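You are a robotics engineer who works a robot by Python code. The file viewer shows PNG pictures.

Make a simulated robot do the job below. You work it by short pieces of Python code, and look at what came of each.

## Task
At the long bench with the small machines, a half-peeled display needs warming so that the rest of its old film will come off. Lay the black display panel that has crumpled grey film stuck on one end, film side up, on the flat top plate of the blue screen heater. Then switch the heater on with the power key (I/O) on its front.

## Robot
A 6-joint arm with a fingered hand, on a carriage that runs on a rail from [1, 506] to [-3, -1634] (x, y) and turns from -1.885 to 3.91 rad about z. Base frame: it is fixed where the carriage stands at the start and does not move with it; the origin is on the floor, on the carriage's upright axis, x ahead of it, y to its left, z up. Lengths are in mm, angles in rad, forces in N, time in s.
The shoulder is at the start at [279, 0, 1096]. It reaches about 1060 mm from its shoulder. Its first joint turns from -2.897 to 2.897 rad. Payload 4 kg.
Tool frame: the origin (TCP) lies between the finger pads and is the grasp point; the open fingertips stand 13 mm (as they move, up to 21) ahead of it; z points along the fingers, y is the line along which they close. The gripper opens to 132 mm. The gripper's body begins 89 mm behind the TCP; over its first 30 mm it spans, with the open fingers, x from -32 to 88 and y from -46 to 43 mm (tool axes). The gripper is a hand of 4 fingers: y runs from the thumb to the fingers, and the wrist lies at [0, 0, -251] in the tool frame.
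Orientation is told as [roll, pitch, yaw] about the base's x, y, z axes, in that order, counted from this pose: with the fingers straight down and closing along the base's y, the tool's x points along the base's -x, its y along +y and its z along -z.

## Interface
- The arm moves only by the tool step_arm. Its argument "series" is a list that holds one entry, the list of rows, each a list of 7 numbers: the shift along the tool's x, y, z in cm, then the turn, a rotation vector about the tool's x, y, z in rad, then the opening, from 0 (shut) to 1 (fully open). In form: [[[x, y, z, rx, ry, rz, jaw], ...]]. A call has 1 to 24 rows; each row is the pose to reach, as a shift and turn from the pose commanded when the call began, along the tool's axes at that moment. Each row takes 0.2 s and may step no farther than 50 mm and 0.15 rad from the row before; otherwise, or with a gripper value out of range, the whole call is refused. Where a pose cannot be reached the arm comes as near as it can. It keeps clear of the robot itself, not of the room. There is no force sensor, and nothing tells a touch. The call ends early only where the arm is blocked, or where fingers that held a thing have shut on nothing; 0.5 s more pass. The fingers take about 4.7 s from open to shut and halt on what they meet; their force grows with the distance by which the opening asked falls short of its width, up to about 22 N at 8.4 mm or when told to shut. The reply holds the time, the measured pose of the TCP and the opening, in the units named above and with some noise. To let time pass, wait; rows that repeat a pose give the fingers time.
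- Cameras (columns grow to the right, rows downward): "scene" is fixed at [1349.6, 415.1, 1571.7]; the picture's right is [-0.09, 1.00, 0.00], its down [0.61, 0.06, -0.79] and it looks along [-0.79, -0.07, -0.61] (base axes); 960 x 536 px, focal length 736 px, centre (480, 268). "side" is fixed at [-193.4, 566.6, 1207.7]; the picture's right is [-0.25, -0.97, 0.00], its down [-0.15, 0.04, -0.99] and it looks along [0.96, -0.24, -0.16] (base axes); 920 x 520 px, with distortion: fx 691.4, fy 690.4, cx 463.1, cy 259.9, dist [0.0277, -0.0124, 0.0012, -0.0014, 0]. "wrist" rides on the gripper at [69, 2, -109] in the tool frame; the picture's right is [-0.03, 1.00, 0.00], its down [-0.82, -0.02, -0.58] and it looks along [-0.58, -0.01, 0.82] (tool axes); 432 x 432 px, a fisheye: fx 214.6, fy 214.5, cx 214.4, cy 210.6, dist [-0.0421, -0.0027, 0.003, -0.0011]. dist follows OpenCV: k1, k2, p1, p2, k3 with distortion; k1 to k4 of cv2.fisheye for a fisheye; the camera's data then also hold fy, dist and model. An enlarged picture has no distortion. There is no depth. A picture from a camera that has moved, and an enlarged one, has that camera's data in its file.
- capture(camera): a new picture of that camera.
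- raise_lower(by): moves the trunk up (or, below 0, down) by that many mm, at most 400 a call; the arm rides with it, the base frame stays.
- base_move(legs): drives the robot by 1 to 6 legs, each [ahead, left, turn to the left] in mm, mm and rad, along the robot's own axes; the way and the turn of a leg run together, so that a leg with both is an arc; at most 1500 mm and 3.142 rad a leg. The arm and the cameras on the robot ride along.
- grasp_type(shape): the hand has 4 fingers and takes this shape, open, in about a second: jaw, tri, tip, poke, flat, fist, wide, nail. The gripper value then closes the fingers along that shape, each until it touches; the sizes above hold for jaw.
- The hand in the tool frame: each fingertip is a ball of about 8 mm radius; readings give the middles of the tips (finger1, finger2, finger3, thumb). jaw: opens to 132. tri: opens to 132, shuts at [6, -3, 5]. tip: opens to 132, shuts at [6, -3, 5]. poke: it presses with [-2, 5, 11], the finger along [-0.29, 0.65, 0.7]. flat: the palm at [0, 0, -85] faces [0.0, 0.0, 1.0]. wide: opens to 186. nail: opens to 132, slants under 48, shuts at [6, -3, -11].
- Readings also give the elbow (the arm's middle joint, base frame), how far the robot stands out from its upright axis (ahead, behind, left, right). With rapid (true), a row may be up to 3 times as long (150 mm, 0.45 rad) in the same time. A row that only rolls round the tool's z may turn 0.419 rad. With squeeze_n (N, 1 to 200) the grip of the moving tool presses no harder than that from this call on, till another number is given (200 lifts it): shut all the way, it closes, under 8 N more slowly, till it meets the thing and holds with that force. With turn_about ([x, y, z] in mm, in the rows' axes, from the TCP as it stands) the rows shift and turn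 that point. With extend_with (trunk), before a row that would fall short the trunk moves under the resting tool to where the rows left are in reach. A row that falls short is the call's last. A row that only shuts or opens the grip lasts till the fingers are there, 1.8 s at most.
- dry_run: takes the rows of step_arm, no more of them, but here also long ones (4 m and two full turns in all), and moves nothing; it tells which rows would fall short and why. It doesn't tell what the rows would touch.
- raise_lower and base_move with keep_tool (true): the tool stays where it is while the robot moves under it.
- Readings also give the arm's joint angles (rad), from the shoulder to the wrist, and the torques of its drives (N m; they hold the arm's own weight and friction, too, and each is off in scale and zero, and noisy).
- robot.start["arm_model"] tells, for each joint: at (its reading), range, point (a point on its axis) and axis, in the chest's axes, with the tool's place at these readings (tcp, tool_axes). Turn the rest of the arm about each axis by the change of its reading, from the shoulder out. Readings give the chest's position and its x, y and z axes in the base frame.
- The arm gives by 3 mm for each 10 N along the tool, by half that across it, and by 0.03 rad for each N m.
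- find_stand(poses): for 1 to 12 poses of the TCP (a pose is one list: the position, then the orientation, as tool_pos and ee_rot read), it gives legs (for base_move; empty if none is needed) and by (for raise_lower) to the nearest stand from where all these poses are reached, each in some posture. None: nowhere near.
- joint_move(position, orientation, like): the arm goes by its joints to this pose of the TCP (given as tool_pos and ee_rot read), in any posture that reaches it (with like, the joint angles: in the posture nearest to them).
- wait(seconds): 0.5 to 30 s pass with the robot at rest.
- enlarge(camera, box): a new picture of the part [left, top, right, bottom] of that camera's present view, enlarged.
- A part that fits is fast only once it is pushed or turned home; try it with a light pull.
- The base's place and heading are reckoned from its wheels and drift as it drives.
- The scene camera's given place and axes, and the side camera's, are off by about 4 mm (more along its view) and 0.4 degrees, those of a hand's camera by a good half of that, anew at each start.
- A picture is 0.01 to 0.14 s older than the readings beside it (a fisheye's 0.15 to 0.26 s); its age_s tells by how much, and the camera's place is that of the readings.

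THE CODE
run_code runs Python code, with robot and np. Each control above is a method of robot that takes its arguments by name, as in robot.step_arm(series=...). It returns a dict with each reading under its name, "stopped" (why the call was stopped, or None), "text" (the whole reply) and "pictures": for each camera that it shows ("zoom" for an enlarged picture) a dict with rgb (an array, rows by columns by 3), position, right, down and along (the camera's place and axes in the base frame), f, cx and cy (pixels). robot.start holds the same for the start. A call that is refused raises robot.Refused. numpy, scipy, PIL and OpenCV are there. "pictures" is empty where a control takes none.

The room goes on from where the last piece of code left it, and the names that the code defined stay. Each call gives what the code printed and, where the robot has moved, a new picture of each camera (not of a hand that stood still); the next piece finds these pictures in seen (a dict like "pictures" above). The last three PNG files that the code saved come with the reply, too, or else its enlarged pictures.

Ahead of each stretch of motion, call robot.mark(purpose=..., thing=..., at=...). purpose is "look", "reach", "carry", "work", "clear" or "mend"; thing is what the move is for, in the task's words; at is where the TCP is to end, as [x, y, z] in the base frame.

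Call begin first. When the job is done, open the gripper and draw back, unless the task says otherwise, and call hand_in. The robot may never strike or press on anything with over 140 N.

Request:
begin()

```text
The code runs in /workdir/runs/start0.
time: 0.0
tool_pos: [620.5, -65.4, 1105.7]
ee_rot: [0.0, 0.0, -0.001]
grip_width: 132.0
shape: jaw
fingertips: [[18.3, 73.9, 5.1], [-17.6, 74.1, 5.0], [-17.4, -73.8, 4.9], [18.2, -74.1, 5.1]]
joint angles: [0.187, -0.077, 0.0, 2.206, 0.0, 1.012, -1.758]
joint torques: [0.05, -11.6, 0.25, -10.28, -0.08, 0.07, -0.03]
elbow: [284.9, -0.9, 1521.4]
trunk travel left (down, up): [-412.0, 217.0]
robot x, y, heading: [-2.1, -0.7, -0.003]
stands out: [674.0, 300.0, 736.0, 1864.0]
chest position: [279.6, 0.3, 1096.1]
chest axes: [[1.0, 0.0, 0.0], [0.0, 1.0, 0.0], [0.0, 0.0, 1.0]]
at 0 s; pictures: scene, wrist, side
```

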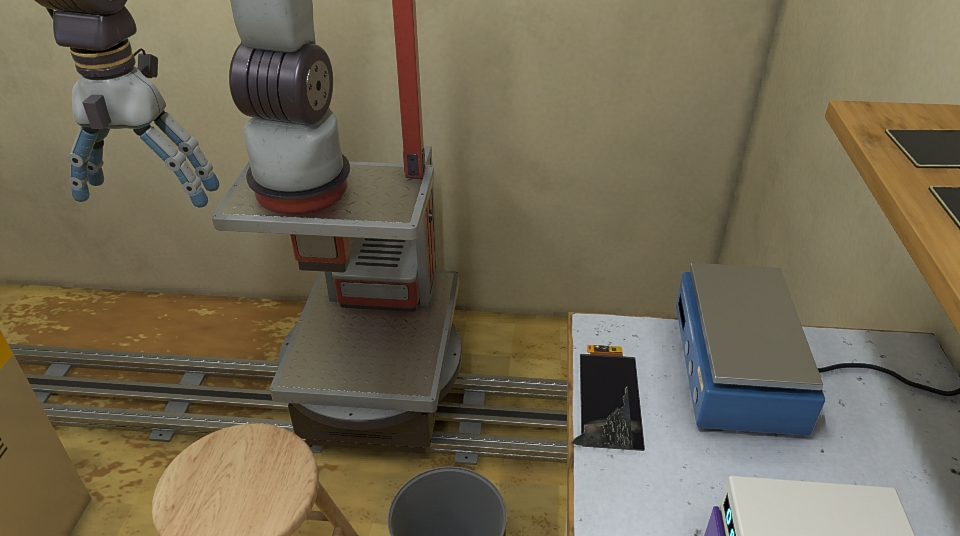

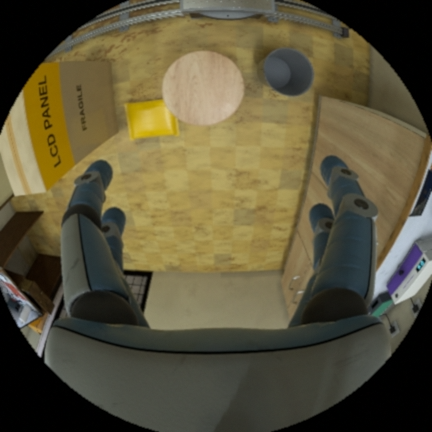

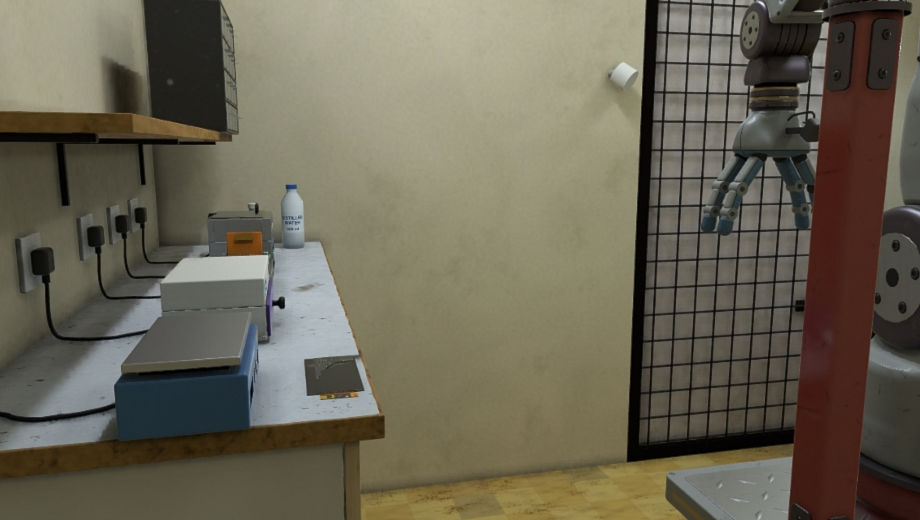

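```python
from PIL import Image
import json
print({k:v for k,v in robot.start.items() if k not in('pictures','text')})
def sv(r,name,key='zoom'):
    p=r['pictures'][key]; Image.fromarray(p['rgb']).save(name); return p
z1=sv(robot.enlarge(camera='scene',box=[540,320,700,470]),'z1.png')
z2=sv(robot.enlarge(camera='scene',box=[650,250,850,450]),'z2.png')
z3=sv(robot.enlarge(camera='side',box=[280,330,400,430]),'z3.png')
for z in (z1,z2,z3): print({k:(v if k!='rgb' else v.shape) for k,v in z.items()})
```

```text
{'stopped': None, 'time': 0.0, 'tool_pos': [620.5, -65.4, 1105.7], 'ee_rot': [0.0, 0.0, -0.001], 'grip_width': 132.0, 'shape': 'jaw', 'fingertips': [[18.3, 73.9, 5.1], [-17.6, 74.1, 5.0], [-17.4, -73.8, 4.9], [18.2, -74.1, 5.1]], 'joint angles': [0.187, -0.077, 0.0, 2.206, 0.0, 1.012, -1.758], 'joint torques': [0.05, -11.6, 0.25, -10.28, -0.08, 0.07, -0.03], 'elbow': [284.9, -0.9, 1521.4], 'trunk travel left (down, up)': [-412.0, 217.0], 'robot x, y, heading': [-2.1, -0.7, -0.003], 'stands out': [674.0, 300.0, 736.0, 1864.0], 'chest position': [279.6, 0.3, 1096.1], 'chest axes': [[1.0, 0.0, 0.0], [0.0, 1.0, 0.0], [0.0, 0.0, 1.0]], 'arm_model': {'at': [0.1871, -0.07714, 0.0, 2.20627, -0.00017, 1.01247, -1.75772], 'range': [[-2.86234, 2.86234], [-1.46608, 2.05949], [0.0, 0.0], [0.03491, 2.56563], [-2.86234, 2.86234], [-2.00713, 2.00713], [-3.00197, 3.00197]], 'point': [[0.0, 0.0, -162.5], [0.0, 0.0, 0.0], [-9.6, 1.8, 126.8], [7.1, -1.4, 425.8], [128.3, -24.3, 396.1], [341.3, -64.6, 260.6], [341.3, -64.6, 190.6]], 'axis': [[0.0, 0.0, -1.0], [0.186, 0.9826, 0.0], [0.0, 0.0, 0.0], [0.186, 0.9826, 0.0], [0.8334, -0.1577, -0.5297], [0.1859, 0.9826, -0.0001], [0.0, -0.0001, -1.0]], 'slides': [False, False, False, False, False, False, False], 'tcp': [341.3, -64.6, 9.3], 'tool_axes':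 [[-1.0, 0.0, 0.0], [0.0, 1.0, -0.0001], [0.0, -0.0001, -1.0]]}}
{'position': array([1349.6,  415.1, 1571.7]), 'right': array([-0.0912,  0.9958,  0.    ]), 'down': array([ 0.6109,  0.0559, -0.7897]), 'along': array([-0.7865, -0.072 , -0.6134]), 'f': 2631.1, 'cx': -20.3, 'cy': -185.8, 'age_s': 0.078, 'rgb': (536, 960, 3)}
{'position': array([1349.6,  415.1, 1571.7]), 'right': array([-0.0912,  0.9958,  0.    ]), 'down': array([ 0.6109,  0.0559, -0.7897]), 'along': array([-0.7865, -0.072 , -0.6134]), 'f': 1973.3, 'cx': -243.6, 'cy': 48.2, 'age_s': 0.078, 'rgb': (536, 960, 3)}
{'position': array([-193.4,  566.6, 1207.7]), 'right': array([-0.246 , -0.9693,  0.    ]), 'down': array([-0.153 ,  0.0388, -0.9875]), 'along': array([ 0.9571, -0.2429, -0.1578]), 'f': 3583.8, 'cx': 1095.7, 'cy': -362.7, 'age_s': 0.081, 'rgb': (518, 920, 3)}
at 0 s; pictures: z1.png, z2.png, z3.png
```

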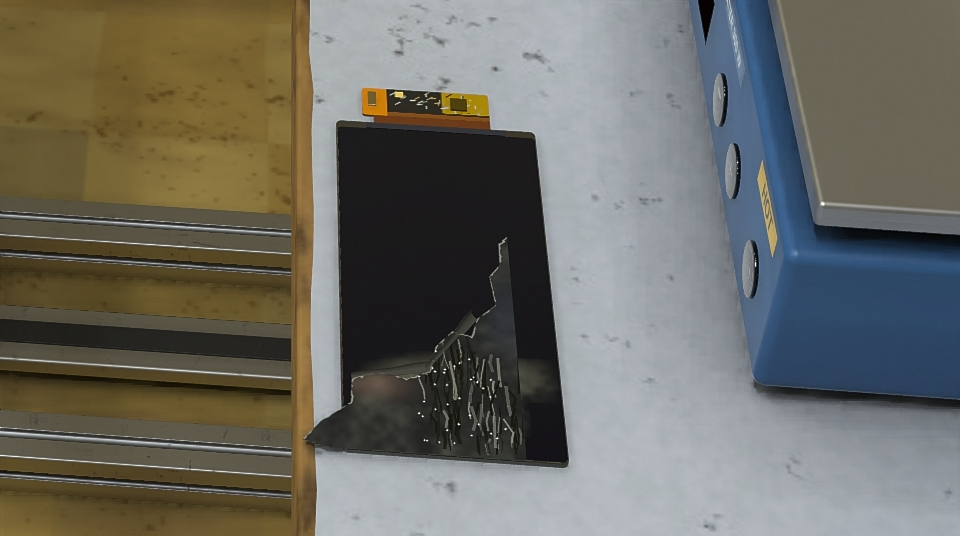

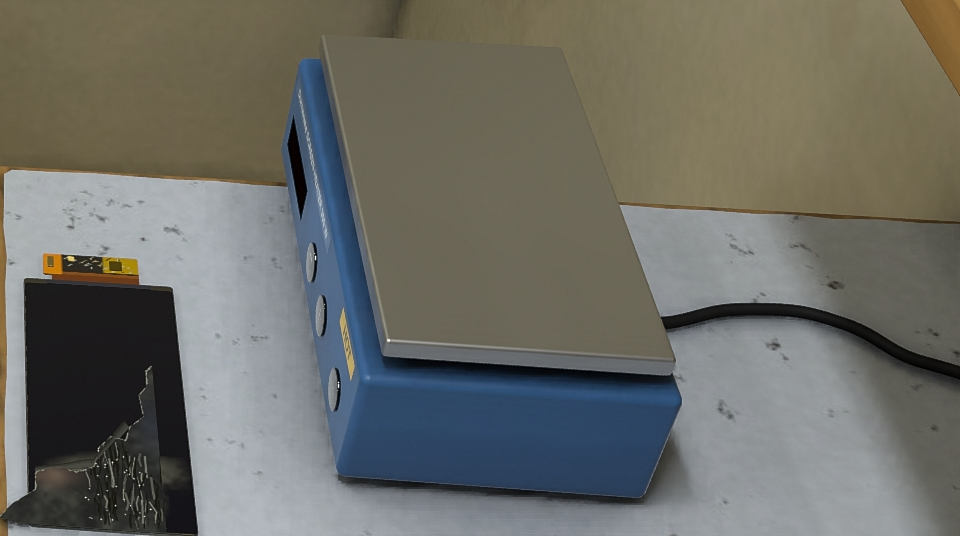

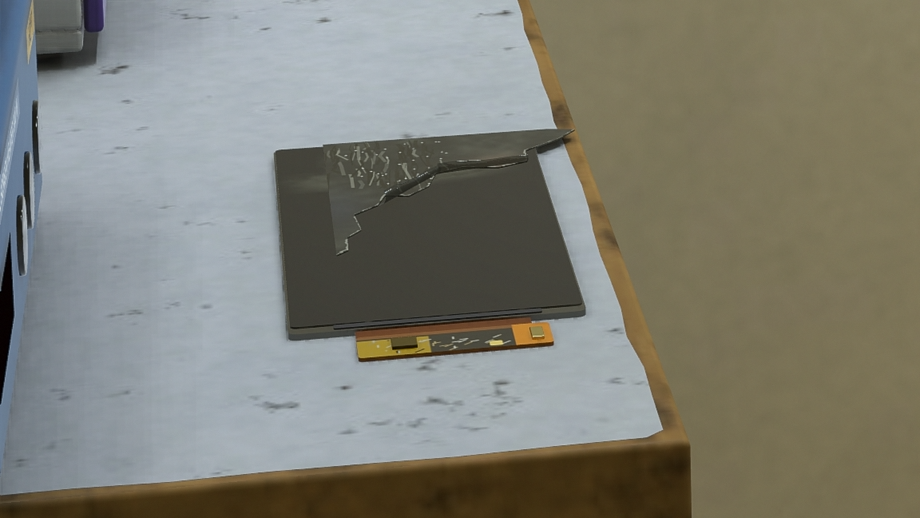

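```python
import cv2
def ray(p,u,v):
    if 'dist' in p and p.get('dist') is not None:
        K=np.array([[p['f'],0,p['cx']],[0,p.get('fy',p['f']),p['cy']],[0,0,1.]])
        pt=np.array([[[u,v]]],float)
        if 'fish' in str(p.get('model')): x,y=cv2.fisheye.undistortPoints(pt,K,np.array(p['dist'],float))[0,0]
        else: x,y=cv2.undistortPoints(pt,K,np.array(p['dist'],float))[0,0]
    else: x,y=(u-p['cx'])/p['f'],(v-p['cy'])/p['f']
    d=np.array(p['along'])+x*np.array(p['right'])+y*np.array(p['down'])
    return np.array(p['position'],float),d/np.linalg.norm(d)
def tri(*rs):
    A=np.zeros((3,3));b=np.zeros(3)
    for o,d in rs:
        M=np.eye(3)-np.outer(d,d);A+=M;b+=M@o
    X=np.linalg.solve(A,b)
    return X.round(1),[round(float(np.linalg.norm(np.cross(X-o,d))),1) for o,d in rs]
def onz(p,u,v,z):
    o,d=ray(p,u,v);return (o+d*(z-o[2])/d[2]).round(1)
def proj(p,X):
    q=np.array(X,float)-p['position'];c=np.array([q@p['right'],q@p['down'],q@p['along']])
    if 'dist' in p and p.get('dist') is not None:
        K=np.array([[p['f'],0,p['cx']],[0,p.get('fy',p['f']),p['cy']],[0,0,1.]])
        if 'fish' in str(p.get('model')): return cv2.fisheye.projectPoints(c.reshape(1,1,3),np.zeros(3),np.zeros(3),K,np.array(p['dist'],float))[0].ravel()
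        return cv2.projectPoints(c.reshape(1,3),np.zeros(3),np.zeros(3),K,np.array(p['dist'],float))[0].ravel()
    return np.array([p['cx']+p['f']*c[0]/c[2],p['cy']+p['f']*c[1]/c[2]])
for n,a,b in [('near-right(-x,-y)',(337,122),(584,305)),('(-x,+y)',(534,133),(288,329)),('(+x,+y)',(568,462),(275,150)),('film tip',(306,438),(575,130)),('chip',(458,104),(404,341)),('conn',(372,98),(537,331)),('film pt',(505,238),(338,254))]:
    print(n,tri(ray(z1,*a),ray(z3,*b)))
z4=sv(robot.enlarge(camera='side',box=[100,290,300,450]),'z4.png')
z5=sv(robot.enlarge(camera='scene',box=[665,320,725,420]),'z5.png')
z6=sv(robot.enlarge(camera='scene',box=[800,80,960,260]),'z6.png')
```

```text
near-right(-x,-y) (array([661.8, 480.7, 904.4]), [0.4, 0.4])
(-x,+y) (array([661.3, 551.5, 904.7]), [0.4, 0.4])
(+x,+y) (array([808.2, 550.9, 905.6]), [0.2, 0.2])
film tip (array([806.4, 468. , 905.7]), [0.9, 0.9])
chip (array([648.1, 524.9, 904. ]), [0.0, 0.0])
conn (array([647.7, 493.6, 903.9]), [0.4, 0.4])
film pt (array([713.9, 537.5, 905.1]), [0.2, 0.2])
at 0 s; pictures: z4.png, z5.png, z6.png
```

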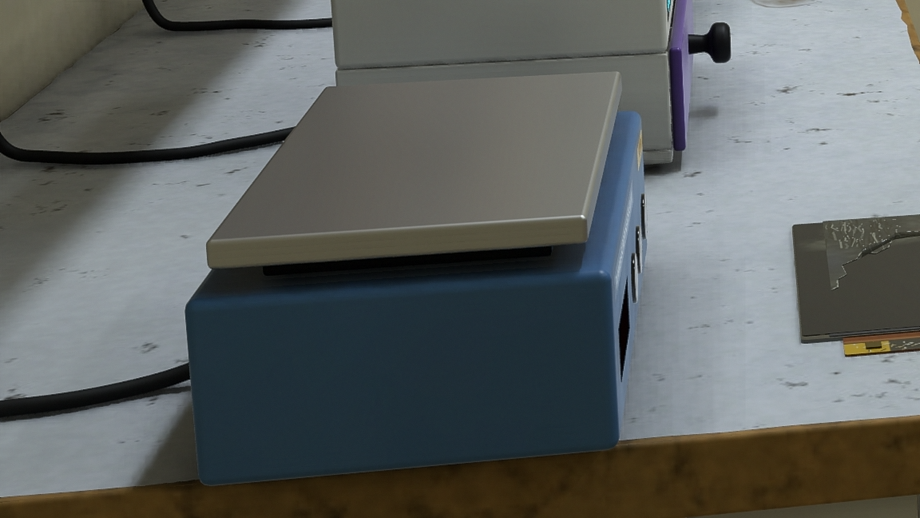

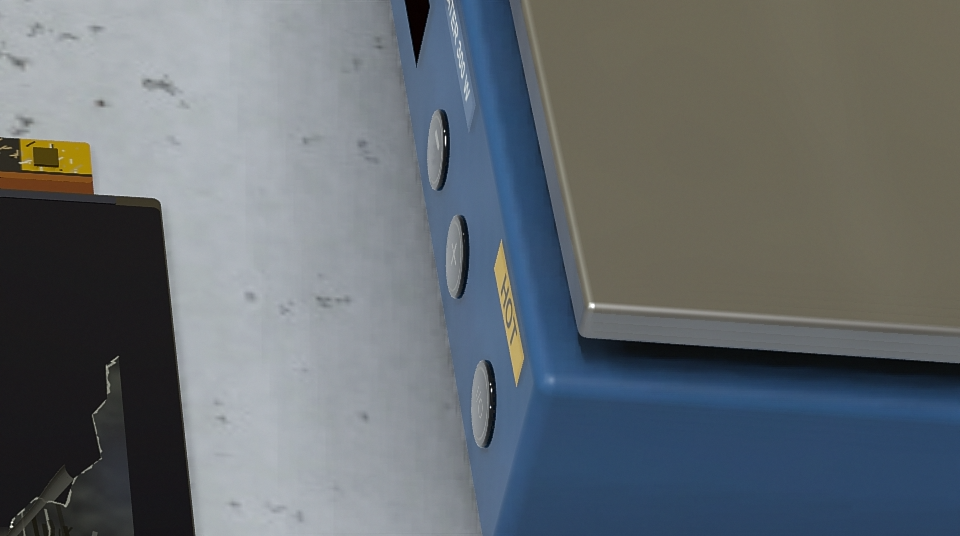

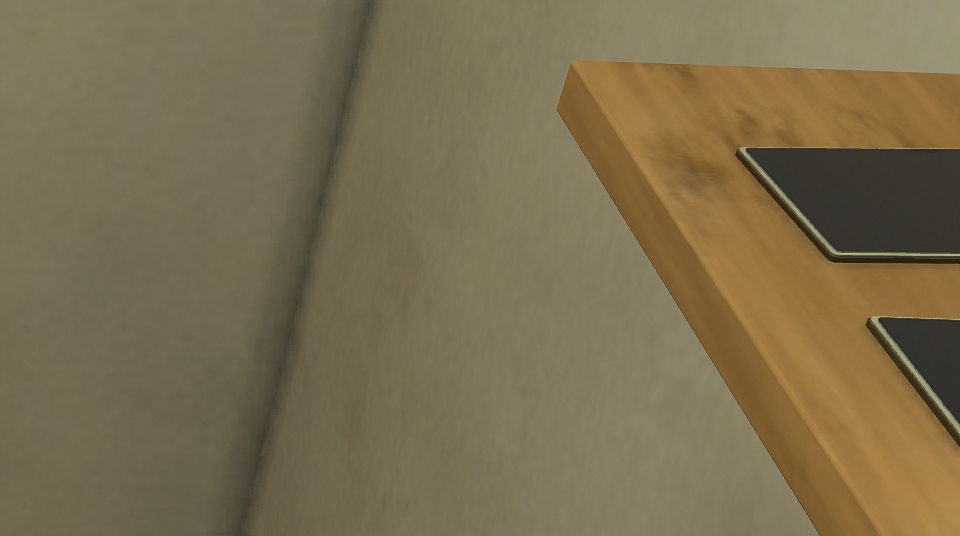

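```python
for n,a,b in [('plate -x-y',(323,36),(584,216)),('plate -x+y',(560,48),(209,240)),('plate +x+y',(673,359),(326,87)),('plate +x-y',(387,341),(619,72)),('body top -x-y',(303,61),(604,274)),('k1',(311,262),(635,276)),('k2',(320,315),(639,250)),('k3',(333,389),(644,215))]:
    print(n,tri(ray(z2,*a),ray(z4,*b)))
print('bench corner',tri(ray(z2,3,168),ray(z3,686,443)))
S=robot.start['pictures']
print({k:(v if k!='rgb' else v.shape) for k,v in S['side'].items()})
print({k:(v if k!='rgb' else v.shape) for k,v in S['wrist'].items()})
print('shelf corner',tri(ray(z6,572,62),ray(S['side'],133,113)),tri(ray(z6,558,109),ray(S['side'],133,134)))
z7=sv(robot.enlarge(camera='side',box=[225,340,285,420]),'z7.png')
z8=sv(robot.enlarge(camera='side',box=[295,375,375,410]),'z8.png')
z9=robot.enlarge(camera='scene',box=[680,380,710,410])['pictures']['zoom']
im=Image.fromarray(z5['rgb']).crop((400,90,540,470)).resize((980,760),Image.LANCZOS);im.save('z9.png')
```

```text
plate -x-y (array([564.5, 621.5, 986.8]), [1.0, 1.0])
plate -x+y (array([563.1, 735.2, 987.2]), [2.0, 2.0])
plate +x+y (array([769.2, 733.2, 988.4]), [2.1, 2.1])
plate +x-y (array([770.4, 619.5, 988.4]), [1.1, 1.1])
body top -x-y (array([560.3, 615.7, 967.6]), [1.1, 1.1])
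k1 (array([666.8, 611.8, 932.1]), [0.9, 0.9])
k2 (array([700.8, 611.5, 931.8]), [0.9, 0.9])
k3 (array([746.2, 611.1, 932.6]), [1.0, 1.0])
bench corner (array([576.6, 469.3, 900.1]), [2.6, 2.6])
{'position': array([-193.4,  566.6, 1207.7]), 'right': array([-0.246 , -0.9693,  0.    ]), 'down': array([-0.153 ,  0.0388, -0.9875]), 'along': array([ 0.9571, -0.2429, -0.1578]), 'f': 691.4, 'cx': 463.1, 'cy': 259.9, 'fy': 690.4, 'dist': array([ 0.0277, -0.0124,  0.0012, -0.0014,  0.    ]), 'model': 'radial', 'age_s': 0.081, 'rgb': (520, 920, 3)}
{'position': array([ 550. ,  -61.6, 1213.7]), 'right': array([ 0.0263,  0.9997, -0.001 ]), 'down': array([ 0.8165, -0.0209,  0.5769]), 'along': array([ 0.5767, -0.0159, -0.8168]), 'f': 214.6, 'cx': 214.4, 'cy': 210.6, 'fy': 214.5, 'dist': array([-0.0421, -0.0027,  0.003 , -0.0011]), 'model': 'fisheye', 'age_s': 0.236, 'rgb': (432, 432, 3)}
shelf corner (array([ 606.3,  714.8, 1241.7]), [3.6, 3.6]) (array([ 602.7,  716.2, 1221.1]), [2.6, 2.6])
at 0 s; pictures: z7.png, z8.png, z9.png
```

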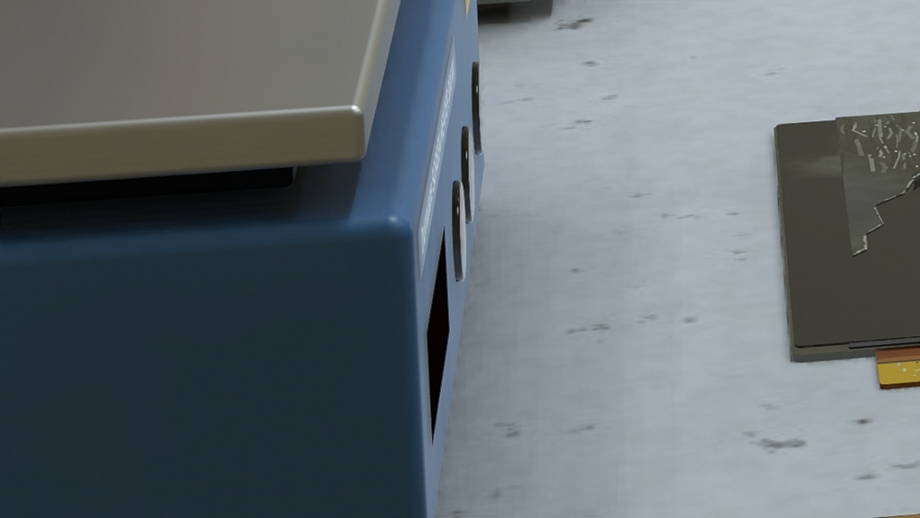

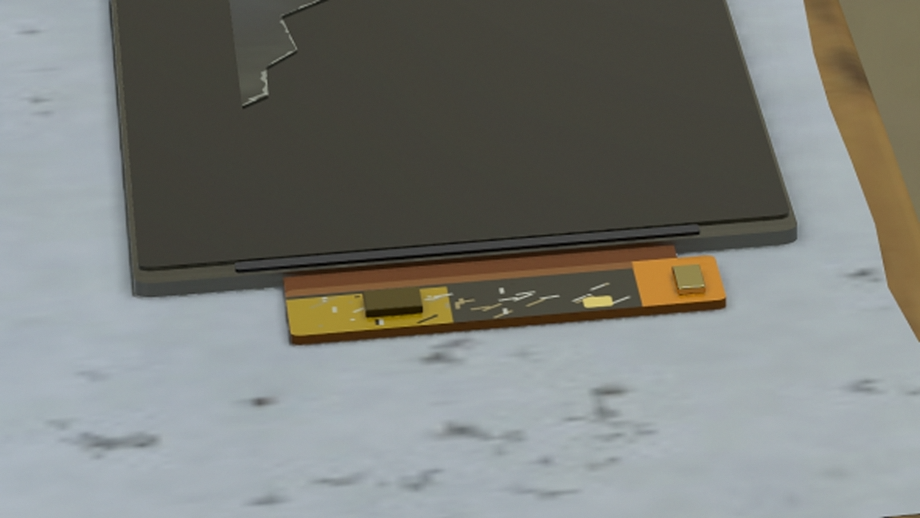

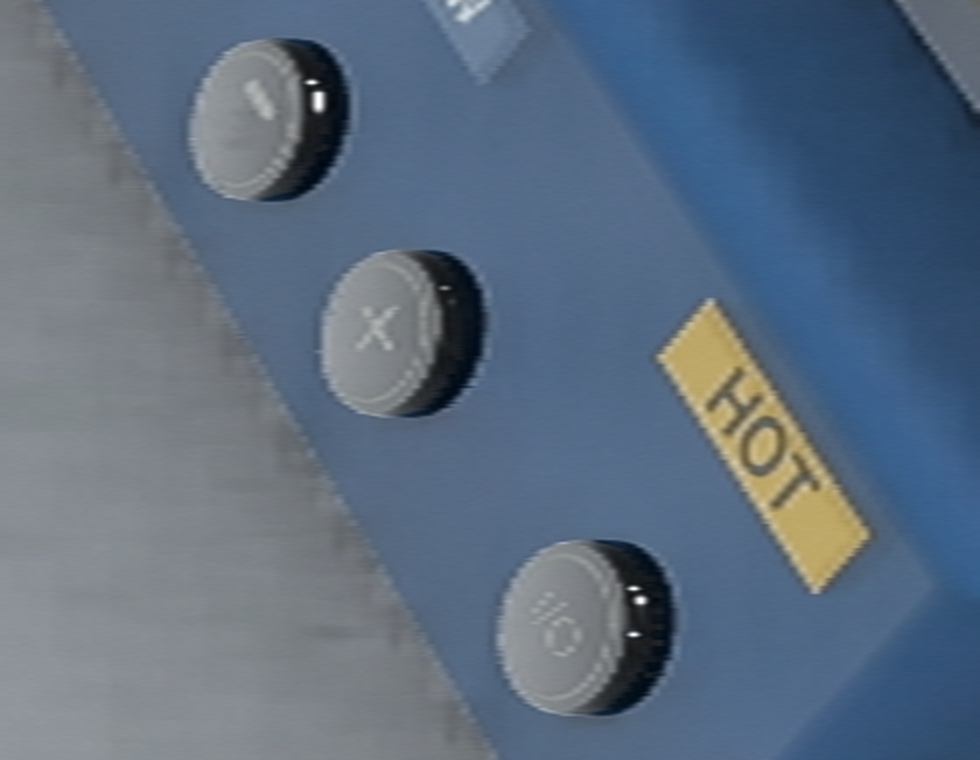

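```python
h1=sv(robot.enlarge(camera='scene',box=[50,60,240,220]),'h1.png')
h2=sv(robot.enlarge(camera='side',box=[690,145,830,240]),'h2.png')
h3=sv(robot.enlarge(camera='scene',box=[140,130,240,215]),'h3.png')
print(robot.start['text'])
print([m for m in dir(robot) if not m.startswith('_')])
```

```text
time: 0.0
tool_pos: [620.5, -65.4, 1105.7]
ee_rot: [0.0, 0.0, -0.001]
grip_width: 132.0
shape: jaw
fingertips: [[18.3, 73.9, 5.1], [-17.6, 74.1, 5.0], [-17.4, -73.8, 4.9], [18.2, -74.1, 5.1]]
joint angles: [0.187, -0.077, 0.0, 2.206, 0.0, 1.012, -1.758]
joint torques: [0.05, -11.6, 0.25, -10.28, -0.08, 0.07, -0.03]
elbow: [284.9, -0.9, 1521.4]
trunk travel left (down, up): [-412.0, 217.0]
robot x, y, heading: [-2.1, -0.7, -0.003]
stands out: [674.0, 300.0, 736.0, 1864.0]
chest position: [279.6, 0.3, 1096.1]
chest axes: [[1.0, 0.0, 0.0], [0.0, 1.0, 0.0], [0.0, 0.0, 1.0]]
['Refused', 'start']
at 0 s; pictures: h1.png, h2.png, h3.png
```

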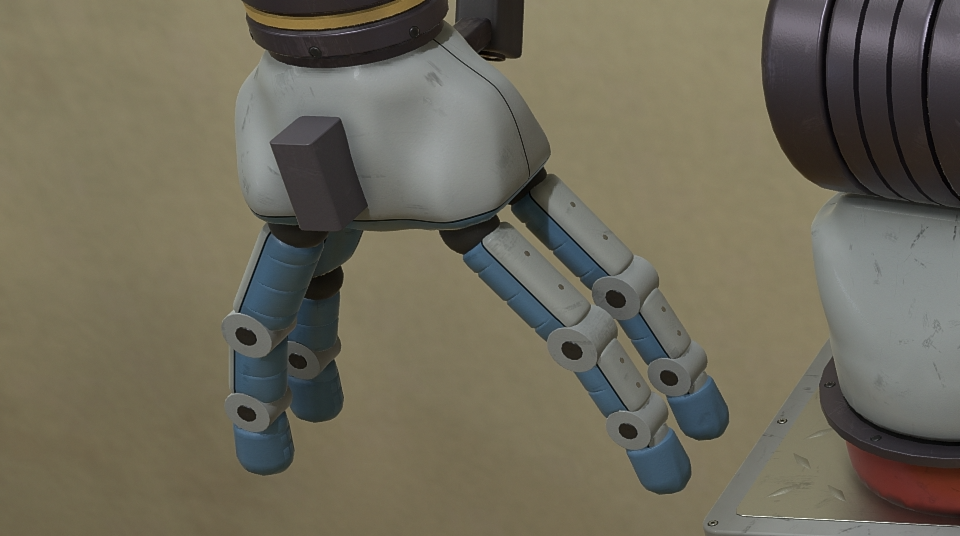

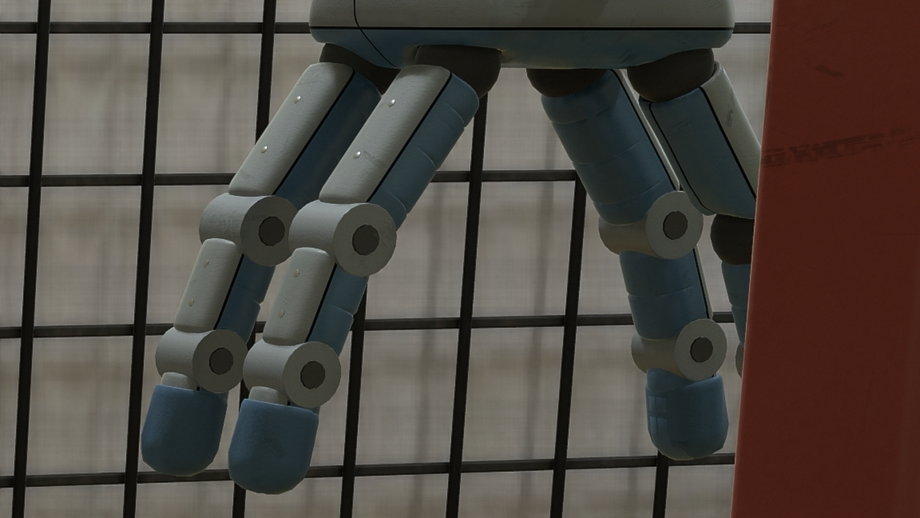

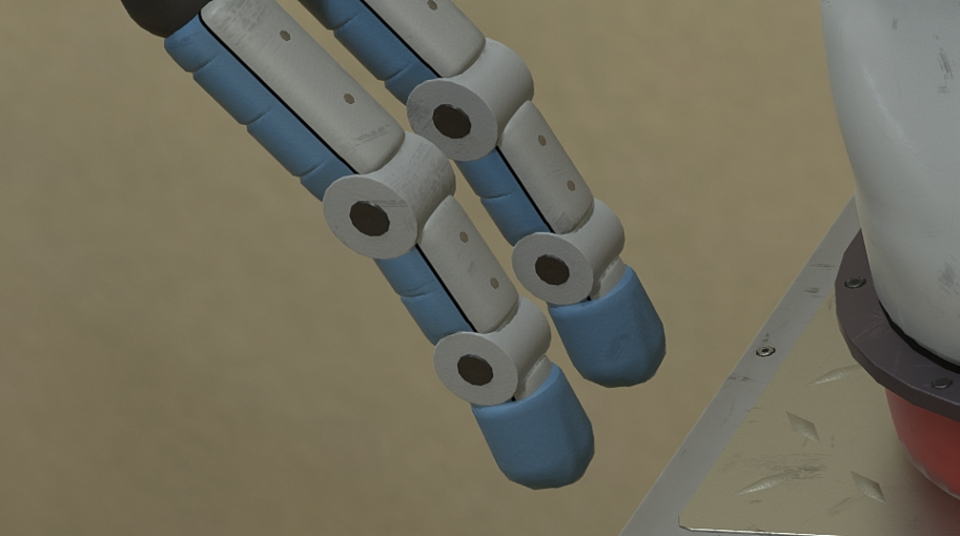

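```python
from scipy.spatial.transform import Rotation as Rot, Slerp
from scipy.optimize import least_squares
R0=np.diag([-1.,1,-1])
def Rof(rpy): return Rot.from_euler('xyz',rpy).as_matrix()@R0
AM=robot.start['arm_model']; chest=np.array(robot.start['chest position'])
def fk(q,pts=False):
    R=np.eye(3);t=np.zeros(3);P=[]
    for i in range(7):
        a=np.array(AM['axis'][i]);p=np.array(AM['point'][i]);P.append(R@p+t+chest)
        if np.linalg.norm(a)<.5: continue
        Ri=Rot.from_rotvec(a/np.linalg.norm(a)*(q[i]-AM['at'][i])).as_matrix()
        t=t+R@(p-Ri@p);R=R@Ri
    out=(R@np.array(AM['tcp'])+t+chest,R@np.array(AM['tool_axes']).T)
    return out+(P,) if pts else out
def ik(p,R,q0):
    idx=[0,1,3,4,5,6]
    def f(x):
        q=np.zeros(7);q[idx]=x;pp,RR=fk(q)
        return np.r_[pp-p,300*Rot.from_matrix(RR@R.T).as_rotvec()]
    s=least_squares(f,np.array(q0)[idx]);q=np.zeros(7);q[idx]=s.x;return q,np.linalg.norm(s.fun)
q=np.array(AM['at'])
way=[([620.5,-65.4,1105.7],0),([725,465,880],1.1),([725,430,850],1.1),([725,453,903],np.pi/2),([700,453,1020],np.pi/2),([660,603,990],np.pi/2),([660,620,1020],.9),([746,600,935],.8)]
for (a,ra),(b,rb) in zip(way[:-1],way[1:]):
    for s in np.linspace(0,1,9)[1:]:
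        q,e=ik(np.array(a)*(1-s)+np.array(b)*s,Rof([ra*(1-s)+rb*s,0,0]),q)
    P=fk(q,1)[2];print(b,round(rb,2),q.round(2),round(e,2),'elbow',P[3].round(),'wrist',P[5].round())
tp=np.array(robot.start['tool_pos']);Rt=Rof(robot.start['ee_rot'])
for t in robot.start['fingertips']:
    X=tp+Rt@t;print(X.round(1),proj(h1,X).round(),proj(h2,X).round(),proj(h3,X).round())
b1=sv(robot.enlarge(camera='side',box=[320,390,420,480]),'b1.png')
b2=sv(robot.enlarge(camera='scene',box=[550,300,650,380]),'b2.png')
b3=sv(robot.enlarge(camera='wrist',box=[270,80,432,330]),'b3.png')
```

```text
[725, 465, 880] 1.1 [-0.5   0.87  0.    1.95  1.89  0.97 -2.8 ] 0.0 elbow [ 588.  167. 1338.] wrist [725. 241. 994.]
[725, 430, 850] 1.1 [-0.43  0.92  0.    1.98  1.88  1.01 -2.89] 0.0 elbow [ 609.  152. 1320.] wrist [725. 206. 964.]
[725, 453, 903] 1.57 [-0.42  1.06  0.    1.92  1.99  1.51 -3.  ] 0.0 elbow [ 635.  161. 1268.] wrist [725. 202. 903.]
[700, 453, 1020] 1.57 [-0.45  0.78  0.    2.09  2.    1.45 -2.89] 0.0 elbow [ 573.  141. 1371.] wrist [ 700.  202. 1020.]
[660, 603, 990] 1.57 [-0.75  0.89  0.    1.91  2.29  1.34 -2.89] 0.0 elbow [ 540.  241. 1331.] wrist [660. 352. 990.]
[660, 620, 1020] 0.9 [-0.84  0.62  0.    1.75  1.54  0.55 -2.05] 0.0 elbow [ 466.  207. 1418.] wrist [ 660.  423. 1176.]
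[746, 600, 935] 0.8 [-0.73  0.83  0.    1.55  1.32  0.58 -1.94] 0.0 elbow [ 531.  227. 1354.] wrist [ 746.  420. 1110.]
[ 602.3    8.5 1100.6] [685. 405.] [271. 471.] [583. 321.]
[ 638.2    8.7 1100.7] [647. 457.] [183. 454.] [511. 419.]
[ 637.8 -139.2 1100.8] [250. 436.] [684. 439.] [-236.  379.]
[ 602.2 -139.5 1100.6] [300. 386.] [786. 454.] [-143.  285.]
at 0 s; pictures: b1.png, b2.png, b3.png
```

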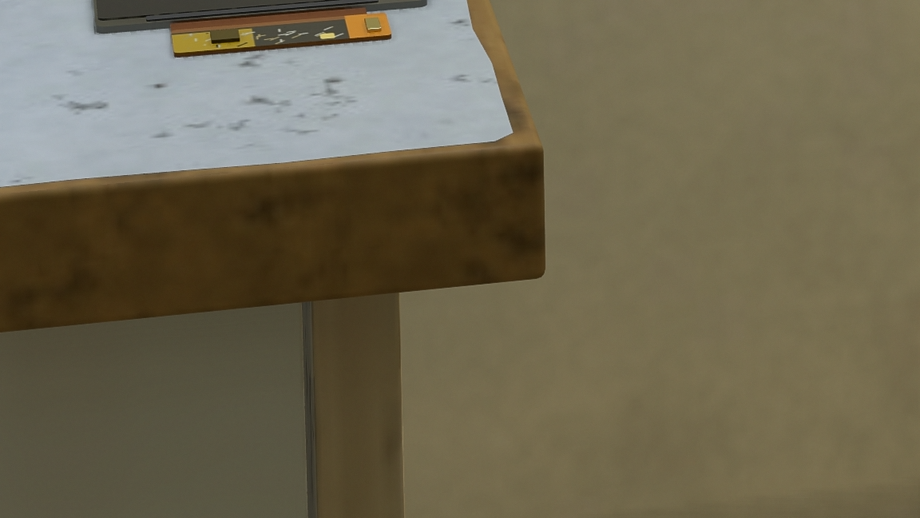

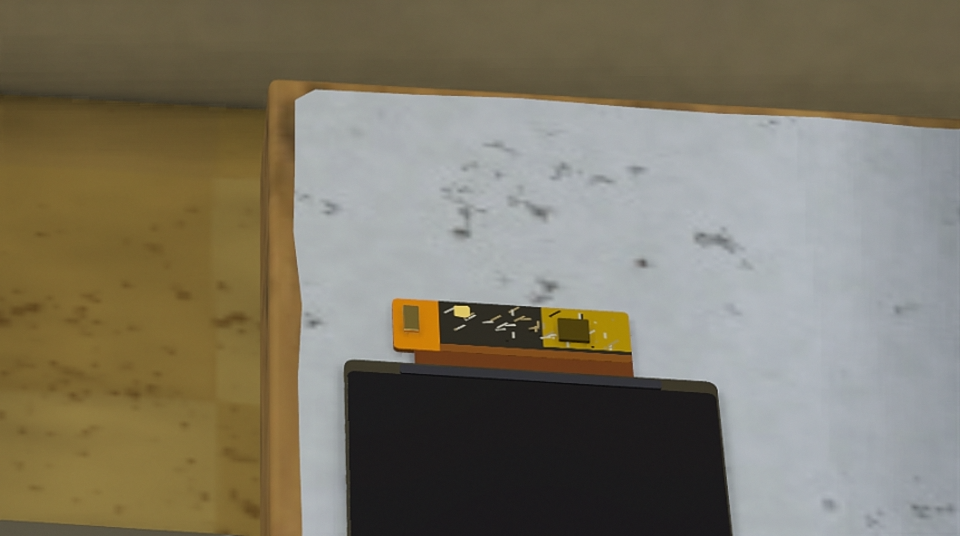

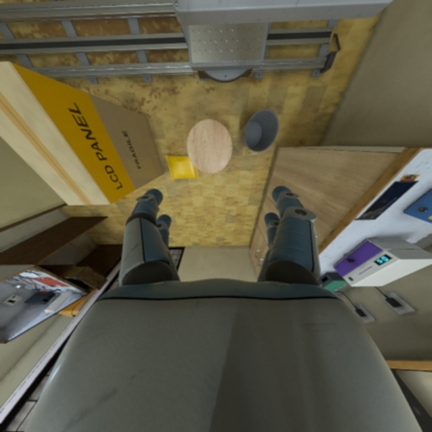

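```python
chest0=np.array(robot.start['chest position'])
for dz,dy in [(0,0),(-80,0),(-120,0),(-160,0),(0,150),(0,-150)]:
    chest=chest0+[0,dy,dz];q=np.array(AM['at']);print('dz,dy',dz,dy)
    w=[(list(fk(q)[0]),0)]+way[1:]
    for (a,ra),(b,rb) in zip(w[:-1],w[1:]):
        for s in np.linspace(0,1,9)[1:]:
            q,e=ik(np.array(a)*(1-s)+np.array(b)*s,Rof([ra*(1-s)+rb*s,0,0]),q)
        print('  ',b,round(rb,2),q.round(2))
chest=chest0
print('paper corner',tri(ray(b2,296,99),ray(b1,513,133)),tri(ray(b2,315,90),ray(b1,499,141)))
print('spot',tri(ray(b2,642,263),ray(b1,158,86)),tri(ray(b2,313,321),ray(z8,862,275)),tri(ray(b2,462,232),ray(b1,316,60)))
print('bench corner',tri(ray(b2,271,82),ray(b1,541,148)))
print('panel corners',tri(ray(b2,346,362),ray(z8,795,224)),tri(ray(b2,715,383),ray(z8,136,282)))
for u,v in [(268,150),(270,500)]: print('edge',onz(b2,u,v,900))
print('edge',onz(z1,297,500,901),onz(z3,529,0,901),onz(z3,688,436,900))
o,d=ray(b1,545,274);print('underside',o+d*(577-o[0])/d[0])
o,d=ray(b1,400,400);print('cab',o+d*(600-o[0])/d[0])
for uv in [(795,224),(795,240),(136,282),(136,296),(142,266)]:
    o,d=ray(z8,*uv);print(uv,(o+d*(661.5-o[0])/d[0]).round(1))
print('stool',tri(ray(S['scene'],238,484),ray(S['wrist'],203,86)))
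print('bin',tri(ray(S['scene'],447,512),ray(S['wrist'],288,70)))
```

```text
dz,dy 0 0
   [725, 465, 880] 1.1 [-0.5   0.87  0.    1.95  1.89  0.97 -2.8 ]
   [725, 430, 850] 1.1 [-0.43  0.92  0.    1.98  1.88  1.01 -2.89]
   [725, 453, 903] 1.57 [-0.42  1.06  0.    1.92  1.99  1.51 -3.  ]
   [700, 453, 1020] 1.57 [-0.45  0.78  0.    2.09  2.    1.45 -2.89]
   [660, 603, 990] 1.57 [-0.75  0.89  0.    1.91  2.29  1.34 -2.89]
   [660, 620, 1020] 0.9 [-0.84  0.62  0.    1.75  1.54  0.55 -2.05]
   [746, 600, 935] 0.8 [-0.73  0.83  0.    1.55  1.32  0.58 -1.94]
dz,dy -80 0
   [725, 465, 880] 1.1 [-0.5   0.7   0.    1.98  1.8   0.93 -2.64]
   [725, 430, 850] 1.1 [-0.43  0.75  0.    2.03  1.79  0.98 -2.74]
   [725, 453, 903] 1.57 [-0.42  0.88  0.    2.    1.98  1.46 -2.9 ]
   [700, 453, 1020] 1.57 [-0.45  0.6   0.    2.11  1.98  1.39 -2.75]
   [660, 603, 990] 1.57 [-0.75  0.73  0.    1.94  2.26  1.26 -2.78]
   [660, 620, 1020] 0.9 [-0.84  0.51  0.    1.69  1.28  0.58 -1.74]
   [746, 600, 935] 0.8 [-0.73  0.71  0.    1.53  1.13  0.63 -1.7 ]
dz,dy -120 0
   [725, 465, 880] 1.1 [-0.5   0.62  0.    1.98  1.74  0.92 -2.54]
   [725, 430, 850] 1.1 [-0.43  0.66  0.    2.03  1.74  0.96 -2.64]
   [725, 453, 903] 1.57 [-0.42  0.79  0.    2.02  1.98  1.44 -2.84]
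   [700, 453, 1020] 1.57 [-0.45  0.51  0.    2.1   1.96  1.35 -2.66]
   [660, 603, 990] 1.57 [-0.75  0.65  0.    1.95  2.24  1.21 -2.72]
   [660, 620, 1020] 0.9 [-0.84  0.47  0.    1.65  1.16  0.61 -1.59]
   [746, 600, 935] 0.8 [-0.73  0.66  0.    1.5   1.04  0.67 -1.59]
dz,dy -160 0
   [725, 465, 880] 1.1 [-0.5   0.55  0.    1.97  1.67  0.91 -2.44]
   [725, 430, 850] 1.1 [-0.43  0.58  0.    2.03  1.69  0.95 -2.54]
   [725, 453, 903] 1.57 [-0.42  0.7   0.    2.04  1.97  1.41 -2.77]
   [700, 453, 1020] 1.57 [-0.45  0.44  0.    2.09  1.94  1.32 -2.57]
   [660, 603, 990] 1.57 [-0.75  0.57  0.    1.94  2.21  1.16 -2.65]
   [660, 620, 1020] 0.9 [-0.84  0.43  0.    1.59  1.05  0.65 -1.45]
   [746, 600, 935] 0.8 [-0.73  0.62  0.    1.46  0.96  0.71 -1.48]
dz,dy 0 150
   [725, 465, 880] 1.1 [-0.2   0.83  0.    2.11  1.66  1.07 -2.91]
   [725, 430, 850] 1.1 [-0.12  0.89  0.    2.1   1.62  1.09 -2.98]
   [725, 453, 903] 1.57 [-0.11  1.04  0.    2.04  1.69  1.56 -3.08]
   [700, 453, 1020] 1.57 [-0.12  0.74  0.    2.22  1.69  1.55 -2.96]
   [660, 603, 990] 1.57 [-0.49  0.82  0.    2.18  2.05  1.5  -3.01]
   [660, 620, 1020] 0.9 [-0.62  0.45  0.    2.08  1.6   0.69 -2.32]
   [746, 600, 935] 0.8 [-0.52  0.68  0.    1.88  1.43  0.68 -2.27]
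dz,dy 0 -150
   [725, 465, 880] 1.1 [-0.72  0.97  0.    1.66  1.98  0.82 -2.61]
   [725, 430, 850] 1.1 [-0.67  1.    0.    1.72  2.    0.87 -2.71]
   [725, 453, 903] 1.57 [-0.67  1.13  0.    1.66  2.21  1.36 -2.86]
   [700, 453, 1020] 1.57 [-0.7   0.86  0.    1.83  2.22  1.29 -2.79]
   [660, 603, 990] 1.57 [-0.92  1.03  0.    1.51  2.4   1.11 -2.75]
   [660, 620, 1020] 0.9 [-0.98  0.86  0.    1.27  1.18  0.49 -1.52]
   [746, 600, 935] 0.8 [-0.88  1.07  0.    1.03  0.95  0.59 -1.38]
paper corner (array([582.7, 471.7, 901.4]), [0.6, 0.6]) (array([579.3, 475.3, 901.3]), [1.0, 1.0])
spot (array([626. , 540. , 901.9]), [0.2, 0.2]) (array([648.4, 474.7, 902. ]), [0.4, 0.4]) (array([623.9, 505.9, 905.2]), [1.5, 1.5])
bench corner (array([576.4, 466.8, 900.1]), [0.6, 0.6])
panel corners (array([661.2, 480.7, 904. ]), [0.4, 0.4]) (array([660.4, 551.5, 903.9]), [0.3, 0.3])
edge [597.3 466.7 900. ]
edge [695.2 466.8 900. ]
edge [827.1 466.4 901. ] [973.4 464.6 901. ] [581.  465.6 900. ]
underside [577.         465.84208599 872.83182364]
cab [600.        493.7294578 838.2782413]
(795, 224) [661.5 480.2 903.8]
(795, 240) [661.5 480.2 902. ]
(136, 282) [661.5 551.7 903.5]
(136, 296) [661.5 551.8 901.9]
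(142, 266) [661.5 551.  905.3]
stool (array([ 568.4, -102.9,  428.2]), [0.1, 0.1])
bin (array([476.9, 265.7, 252.5]), [2.1, 2.1])
at 0 s; pictures: none, as the robot has not moved
```

```python
def Rr(roll,yaw=0): return Rof([roll,0,yaw])
def tcp_for(T,roll,off): return np.array(T,float)-Rr(roll)@np.array(off,float)
def show(r):
    for k in ('stopped','time','tool_pos','ee_rot','grip_width','fingertips','joint angles','joint torques','chest position'): print(k,r.get(k))
def tips(r):
    return np.array(r['tool_pos'])+np.array(r['fingertips'])@Rof(r['ee_rot']).T
def rows_of(poses):
    return [[*map(float,C['R'].T@(p-C['p'])/10),*map(float,Rot.from_matrix(C['R'].T@R).as_rotvec()),float(g)] for p,R,g in poses]
def run(poses,**kw):
    global last
    r=robot.step_arm(series=[rows_of(poses)],**kw);last=r
    C['p'],C['R'],C['g']=np.array(poses[-1][0],float),poses[-1][1],poses[-1][2]
    show(r);print('cmd',C['p'].round(1));return r
def ease(n):
    t=np.arange(1,n+1)/n;return .35*t+.65*(3*t*t-2*t**3)
def bez(P,s):
    P=[np.array(p,float) for p in P]
    while len(P)>1: P=[a*(1-s)+b*s for a,b in zip(P[:-1],P[1:])]
    return P[0]
def path(ctrl,R,g,n):
    sl=Slerp([0,1],Rot.from_matrix([C['R'],R]))
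    return [(bez([C['p']]+list(ctrl),s),sl(min(s,1)).as_matrix(),min(1,max(0,C['g']+(g-C['g'])*s))) for s in ease(n)]
RD=0.663
pre=tcp_for([734,553,934],RD,[0,74,5]);print(pre)
robot.mark(purpose='reach',thing='black display panel with grey film',at=[float(v) for v in pre])
r=robot.raise_lower(by=-100);show(r)
ps=[robot.capture(camera='side') for _ in range(6)]
C={'p':np.mean([p['tool_pos'] for p in ps],0),'R':R0.copy(),'g':1.0};print([p['tool_pos'] for p in ps])
P=path([[700,330,975],pre],Rr(RD),1,18)
print(robot.dry_run(series=[rows_of(P)])['text'])
```

```text
[734.         491.59952934 892.39492575]
stopped None
time 1.8
tool_pos [619.5, -65.5, 1005.6]
ee_rot [0.0, 0.0, -0.001]
grip_width 132.0
fingertips [[18.3, 73.9, 5.1], [-17.6, 74.1, 5.0], [-17.4, -73.8, 4.9], [18.2, -74.1, 5.1]]
joint angles [0.206, -0.15, 0.0, 2.278, 0.0, 1.012, -1.777]
joint torques [-0.12, -8.31, 0.25, -9.93, -0.13, -0.02, 0.02]
chest position [310.7, 0.6, 996.8]
Traceback (most recent call last):
  File "code7", line 29, in <module>
    C={'p':np.mean([p['tool_pos'] for p in ps],0),'R':R0.copy(),'g':1.0};print([p['tool_pos'] for p in ps])
                    ~^^^^^^^^^^^^
KeyError: 'tool_pos'
at 2 s; pictures: scene, wrist, side
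```

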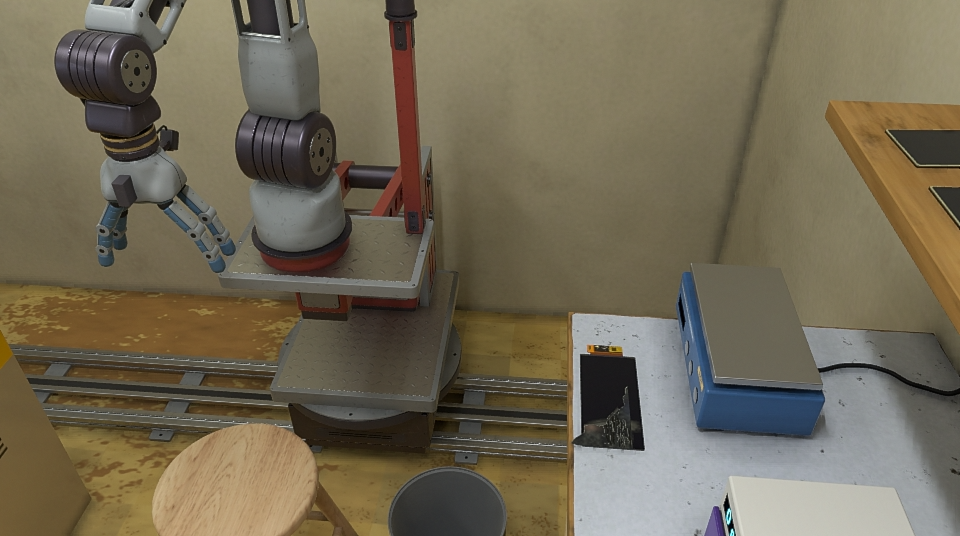

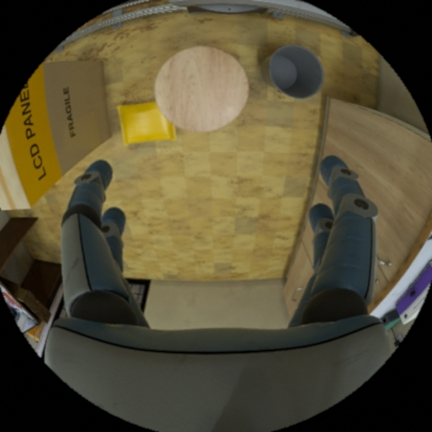

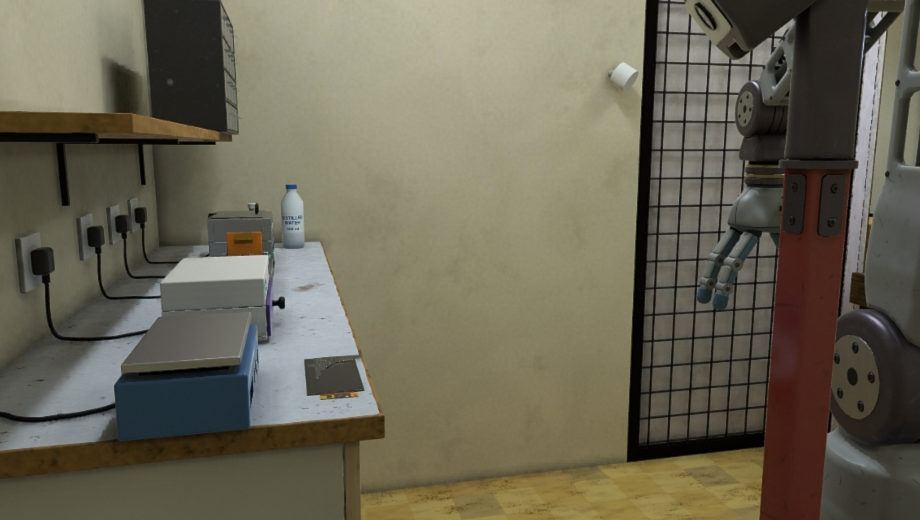

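```python
chest=np.array(r['chest position'])
C={'p':np.array([620.2,-65.1,1005.6]),'R':R0.copy(),'g':1.0}
P=path([[700,330,975],pre],Rr(RD),1,21)
print(robot.dry_run(series=[rows_of(P)])['text'])
for p,R,g in P[-9:]: print(p.round(),(p+R@[0,74,5]).round(),(p+R@[0,-74,5]).round())
for uv in [(387,263),(381,291),(302,288)]:
    o,d=ray(seen['wrist'],*uv);print('handle',(o+d*(475-o[1])/d[1]).round())
print(ik([734,448,903],Rr(np.pi/2),[-0.42,0.79,0,2.02,1.98,1.44,-2.84]))
```

```text
every row is in reach
fingertips at the last pose, as now bent (base frame): [[716.0, 553.0, 934.0], [752.0, 553.0, 934.0], [752.0, 437.0, 842.0], [716.0, 437.0, 842.0]]
[705. 353. 943.] [705. 422. 970.] [705. 288. 907.]
[711. 380. 935.] [711. 449. 965.] [711. 317. 897.]
[716. 405. 927.] [716. 472. 959.] [716. 343. 887.]
[721. 427. 920.] [721. 493. 954.] [721. 367. 877.]
[725. 446. 913.] [725. 511. 949.] [725. 387. 868.]
[728. 462. 906.] [728. 526. 944.] [728. 404. 860.]
[730. 475. 901.] [730. 538. 940.] [730. 418. 853.]
[733. 485. 896.] [733. 547. 937.] [733. 429. 847.]
[734. 492. 892.] [734. 553. 934.] [734. 436. 843.]
handle [980. 475. 814.]
handle [1066.  475.  865.]
handle [1682.  475.  401.]
(array([-0.43361887,  0.81635622,  0.        ,  2.08039836,  1.99296593,
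        1.46861822, -2.9185461 ]), np.float64(2.4970039436207696e-13))
at 2 s; pictures: scene, wrist, side
```

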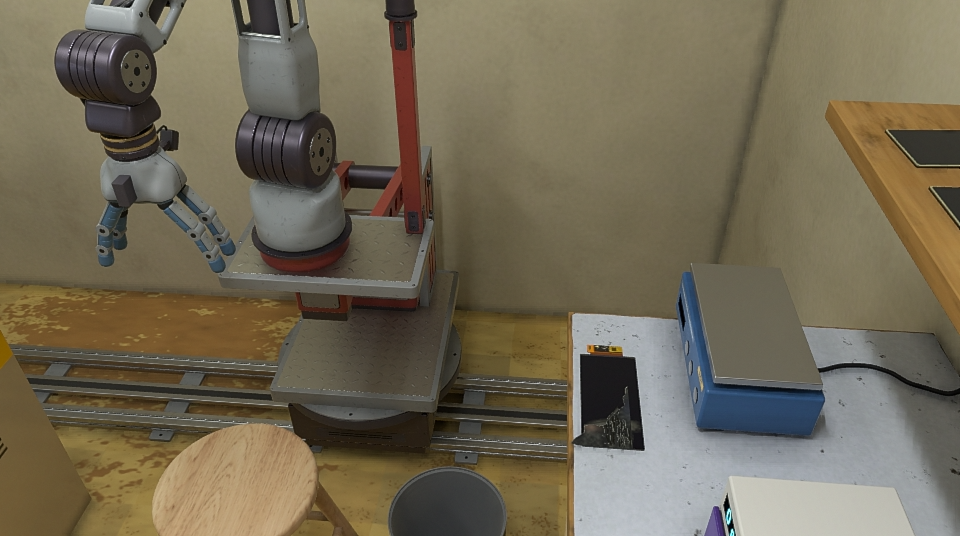

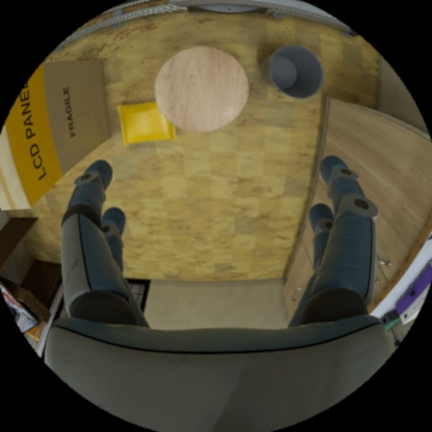

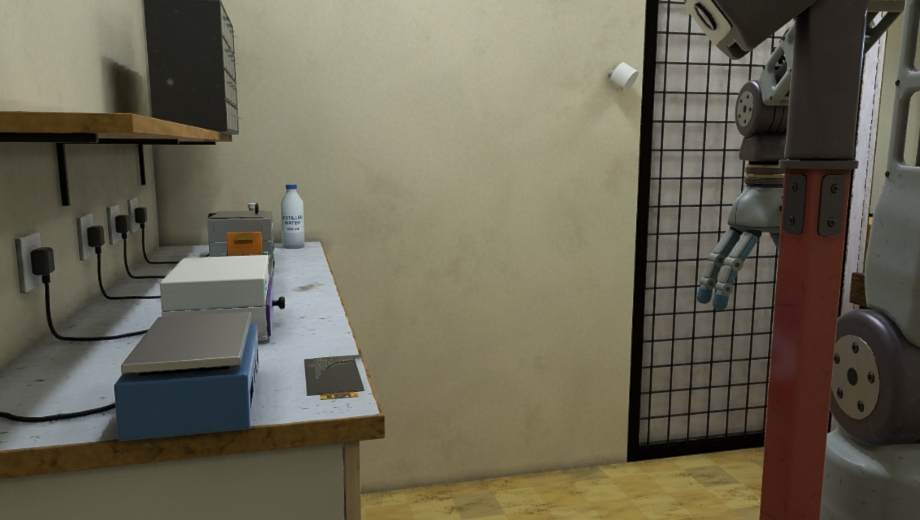

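```python
robot.mark(purpose='reach',thing='black display panel with grey film',at=[float(v) for v in pre])
r=run(P);print(tips(r).round(1))
from PIL import ImageDraw
def look(cam,box,name,pts=(),rad=8):
    p=robot.enlarge(camera=cam,box=box)['pictures']['zoom'];im=Image.fromarray(p['rgb']);k=2 if cam=='wrist' else 1
    if k>1: im=im.resize((im.width*k,im.height*k),Image.LANCZOS)
    d=ImageDraw.Draw(im)
    for X in pts:
        u,v=proj(p,X)*k;rr=k*rad*p['f']/((np.array(X)-p['position'])@p['along']);d.ellipse([u-rr,v-rr,u+rr,v+rr],outline=(255,0,0))
    im.save(name);return p
a1=look('scene',[560,350,680,440],'a1.png',tips(r))
a2=look('side',[280,325,400,405],'a2.png',tips(r))
a3=look('wrist',[230,110,390,270],'a3.png',tips(r))
```

```text
stopped None
time 6.3
tool_pos [733.5, 489.8, 893.6]
ee_rot [0.661, -0.002, 0.003]
grip_width 132.0
fingertips [[18.3, 73.9, 5.1], [-17.6, 74.1, 5.0], [-17.4, -73.8, 4.9], [18.2, -74.1, 5.1]]
joint angles [-0.67, 0.546, 0.0, 1.845, 1.077, 0.579, -1.785]
joint torques [-0.26, -30.16, 0.2, -9.09, 0.29, 0.13, -0.03]
chest position [310.7, 0.6, 996.8]
cmd [734.  491.6 892.4]
[[714.9 551.2 934.9]
 [750.8 551.4 935.2]
 [751.2 434.6 844.5]
 [715.6 434.4 844. ]]
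at 6 s; pictures: scene, wrist, side, a1.png, a2.png, a3.png
```

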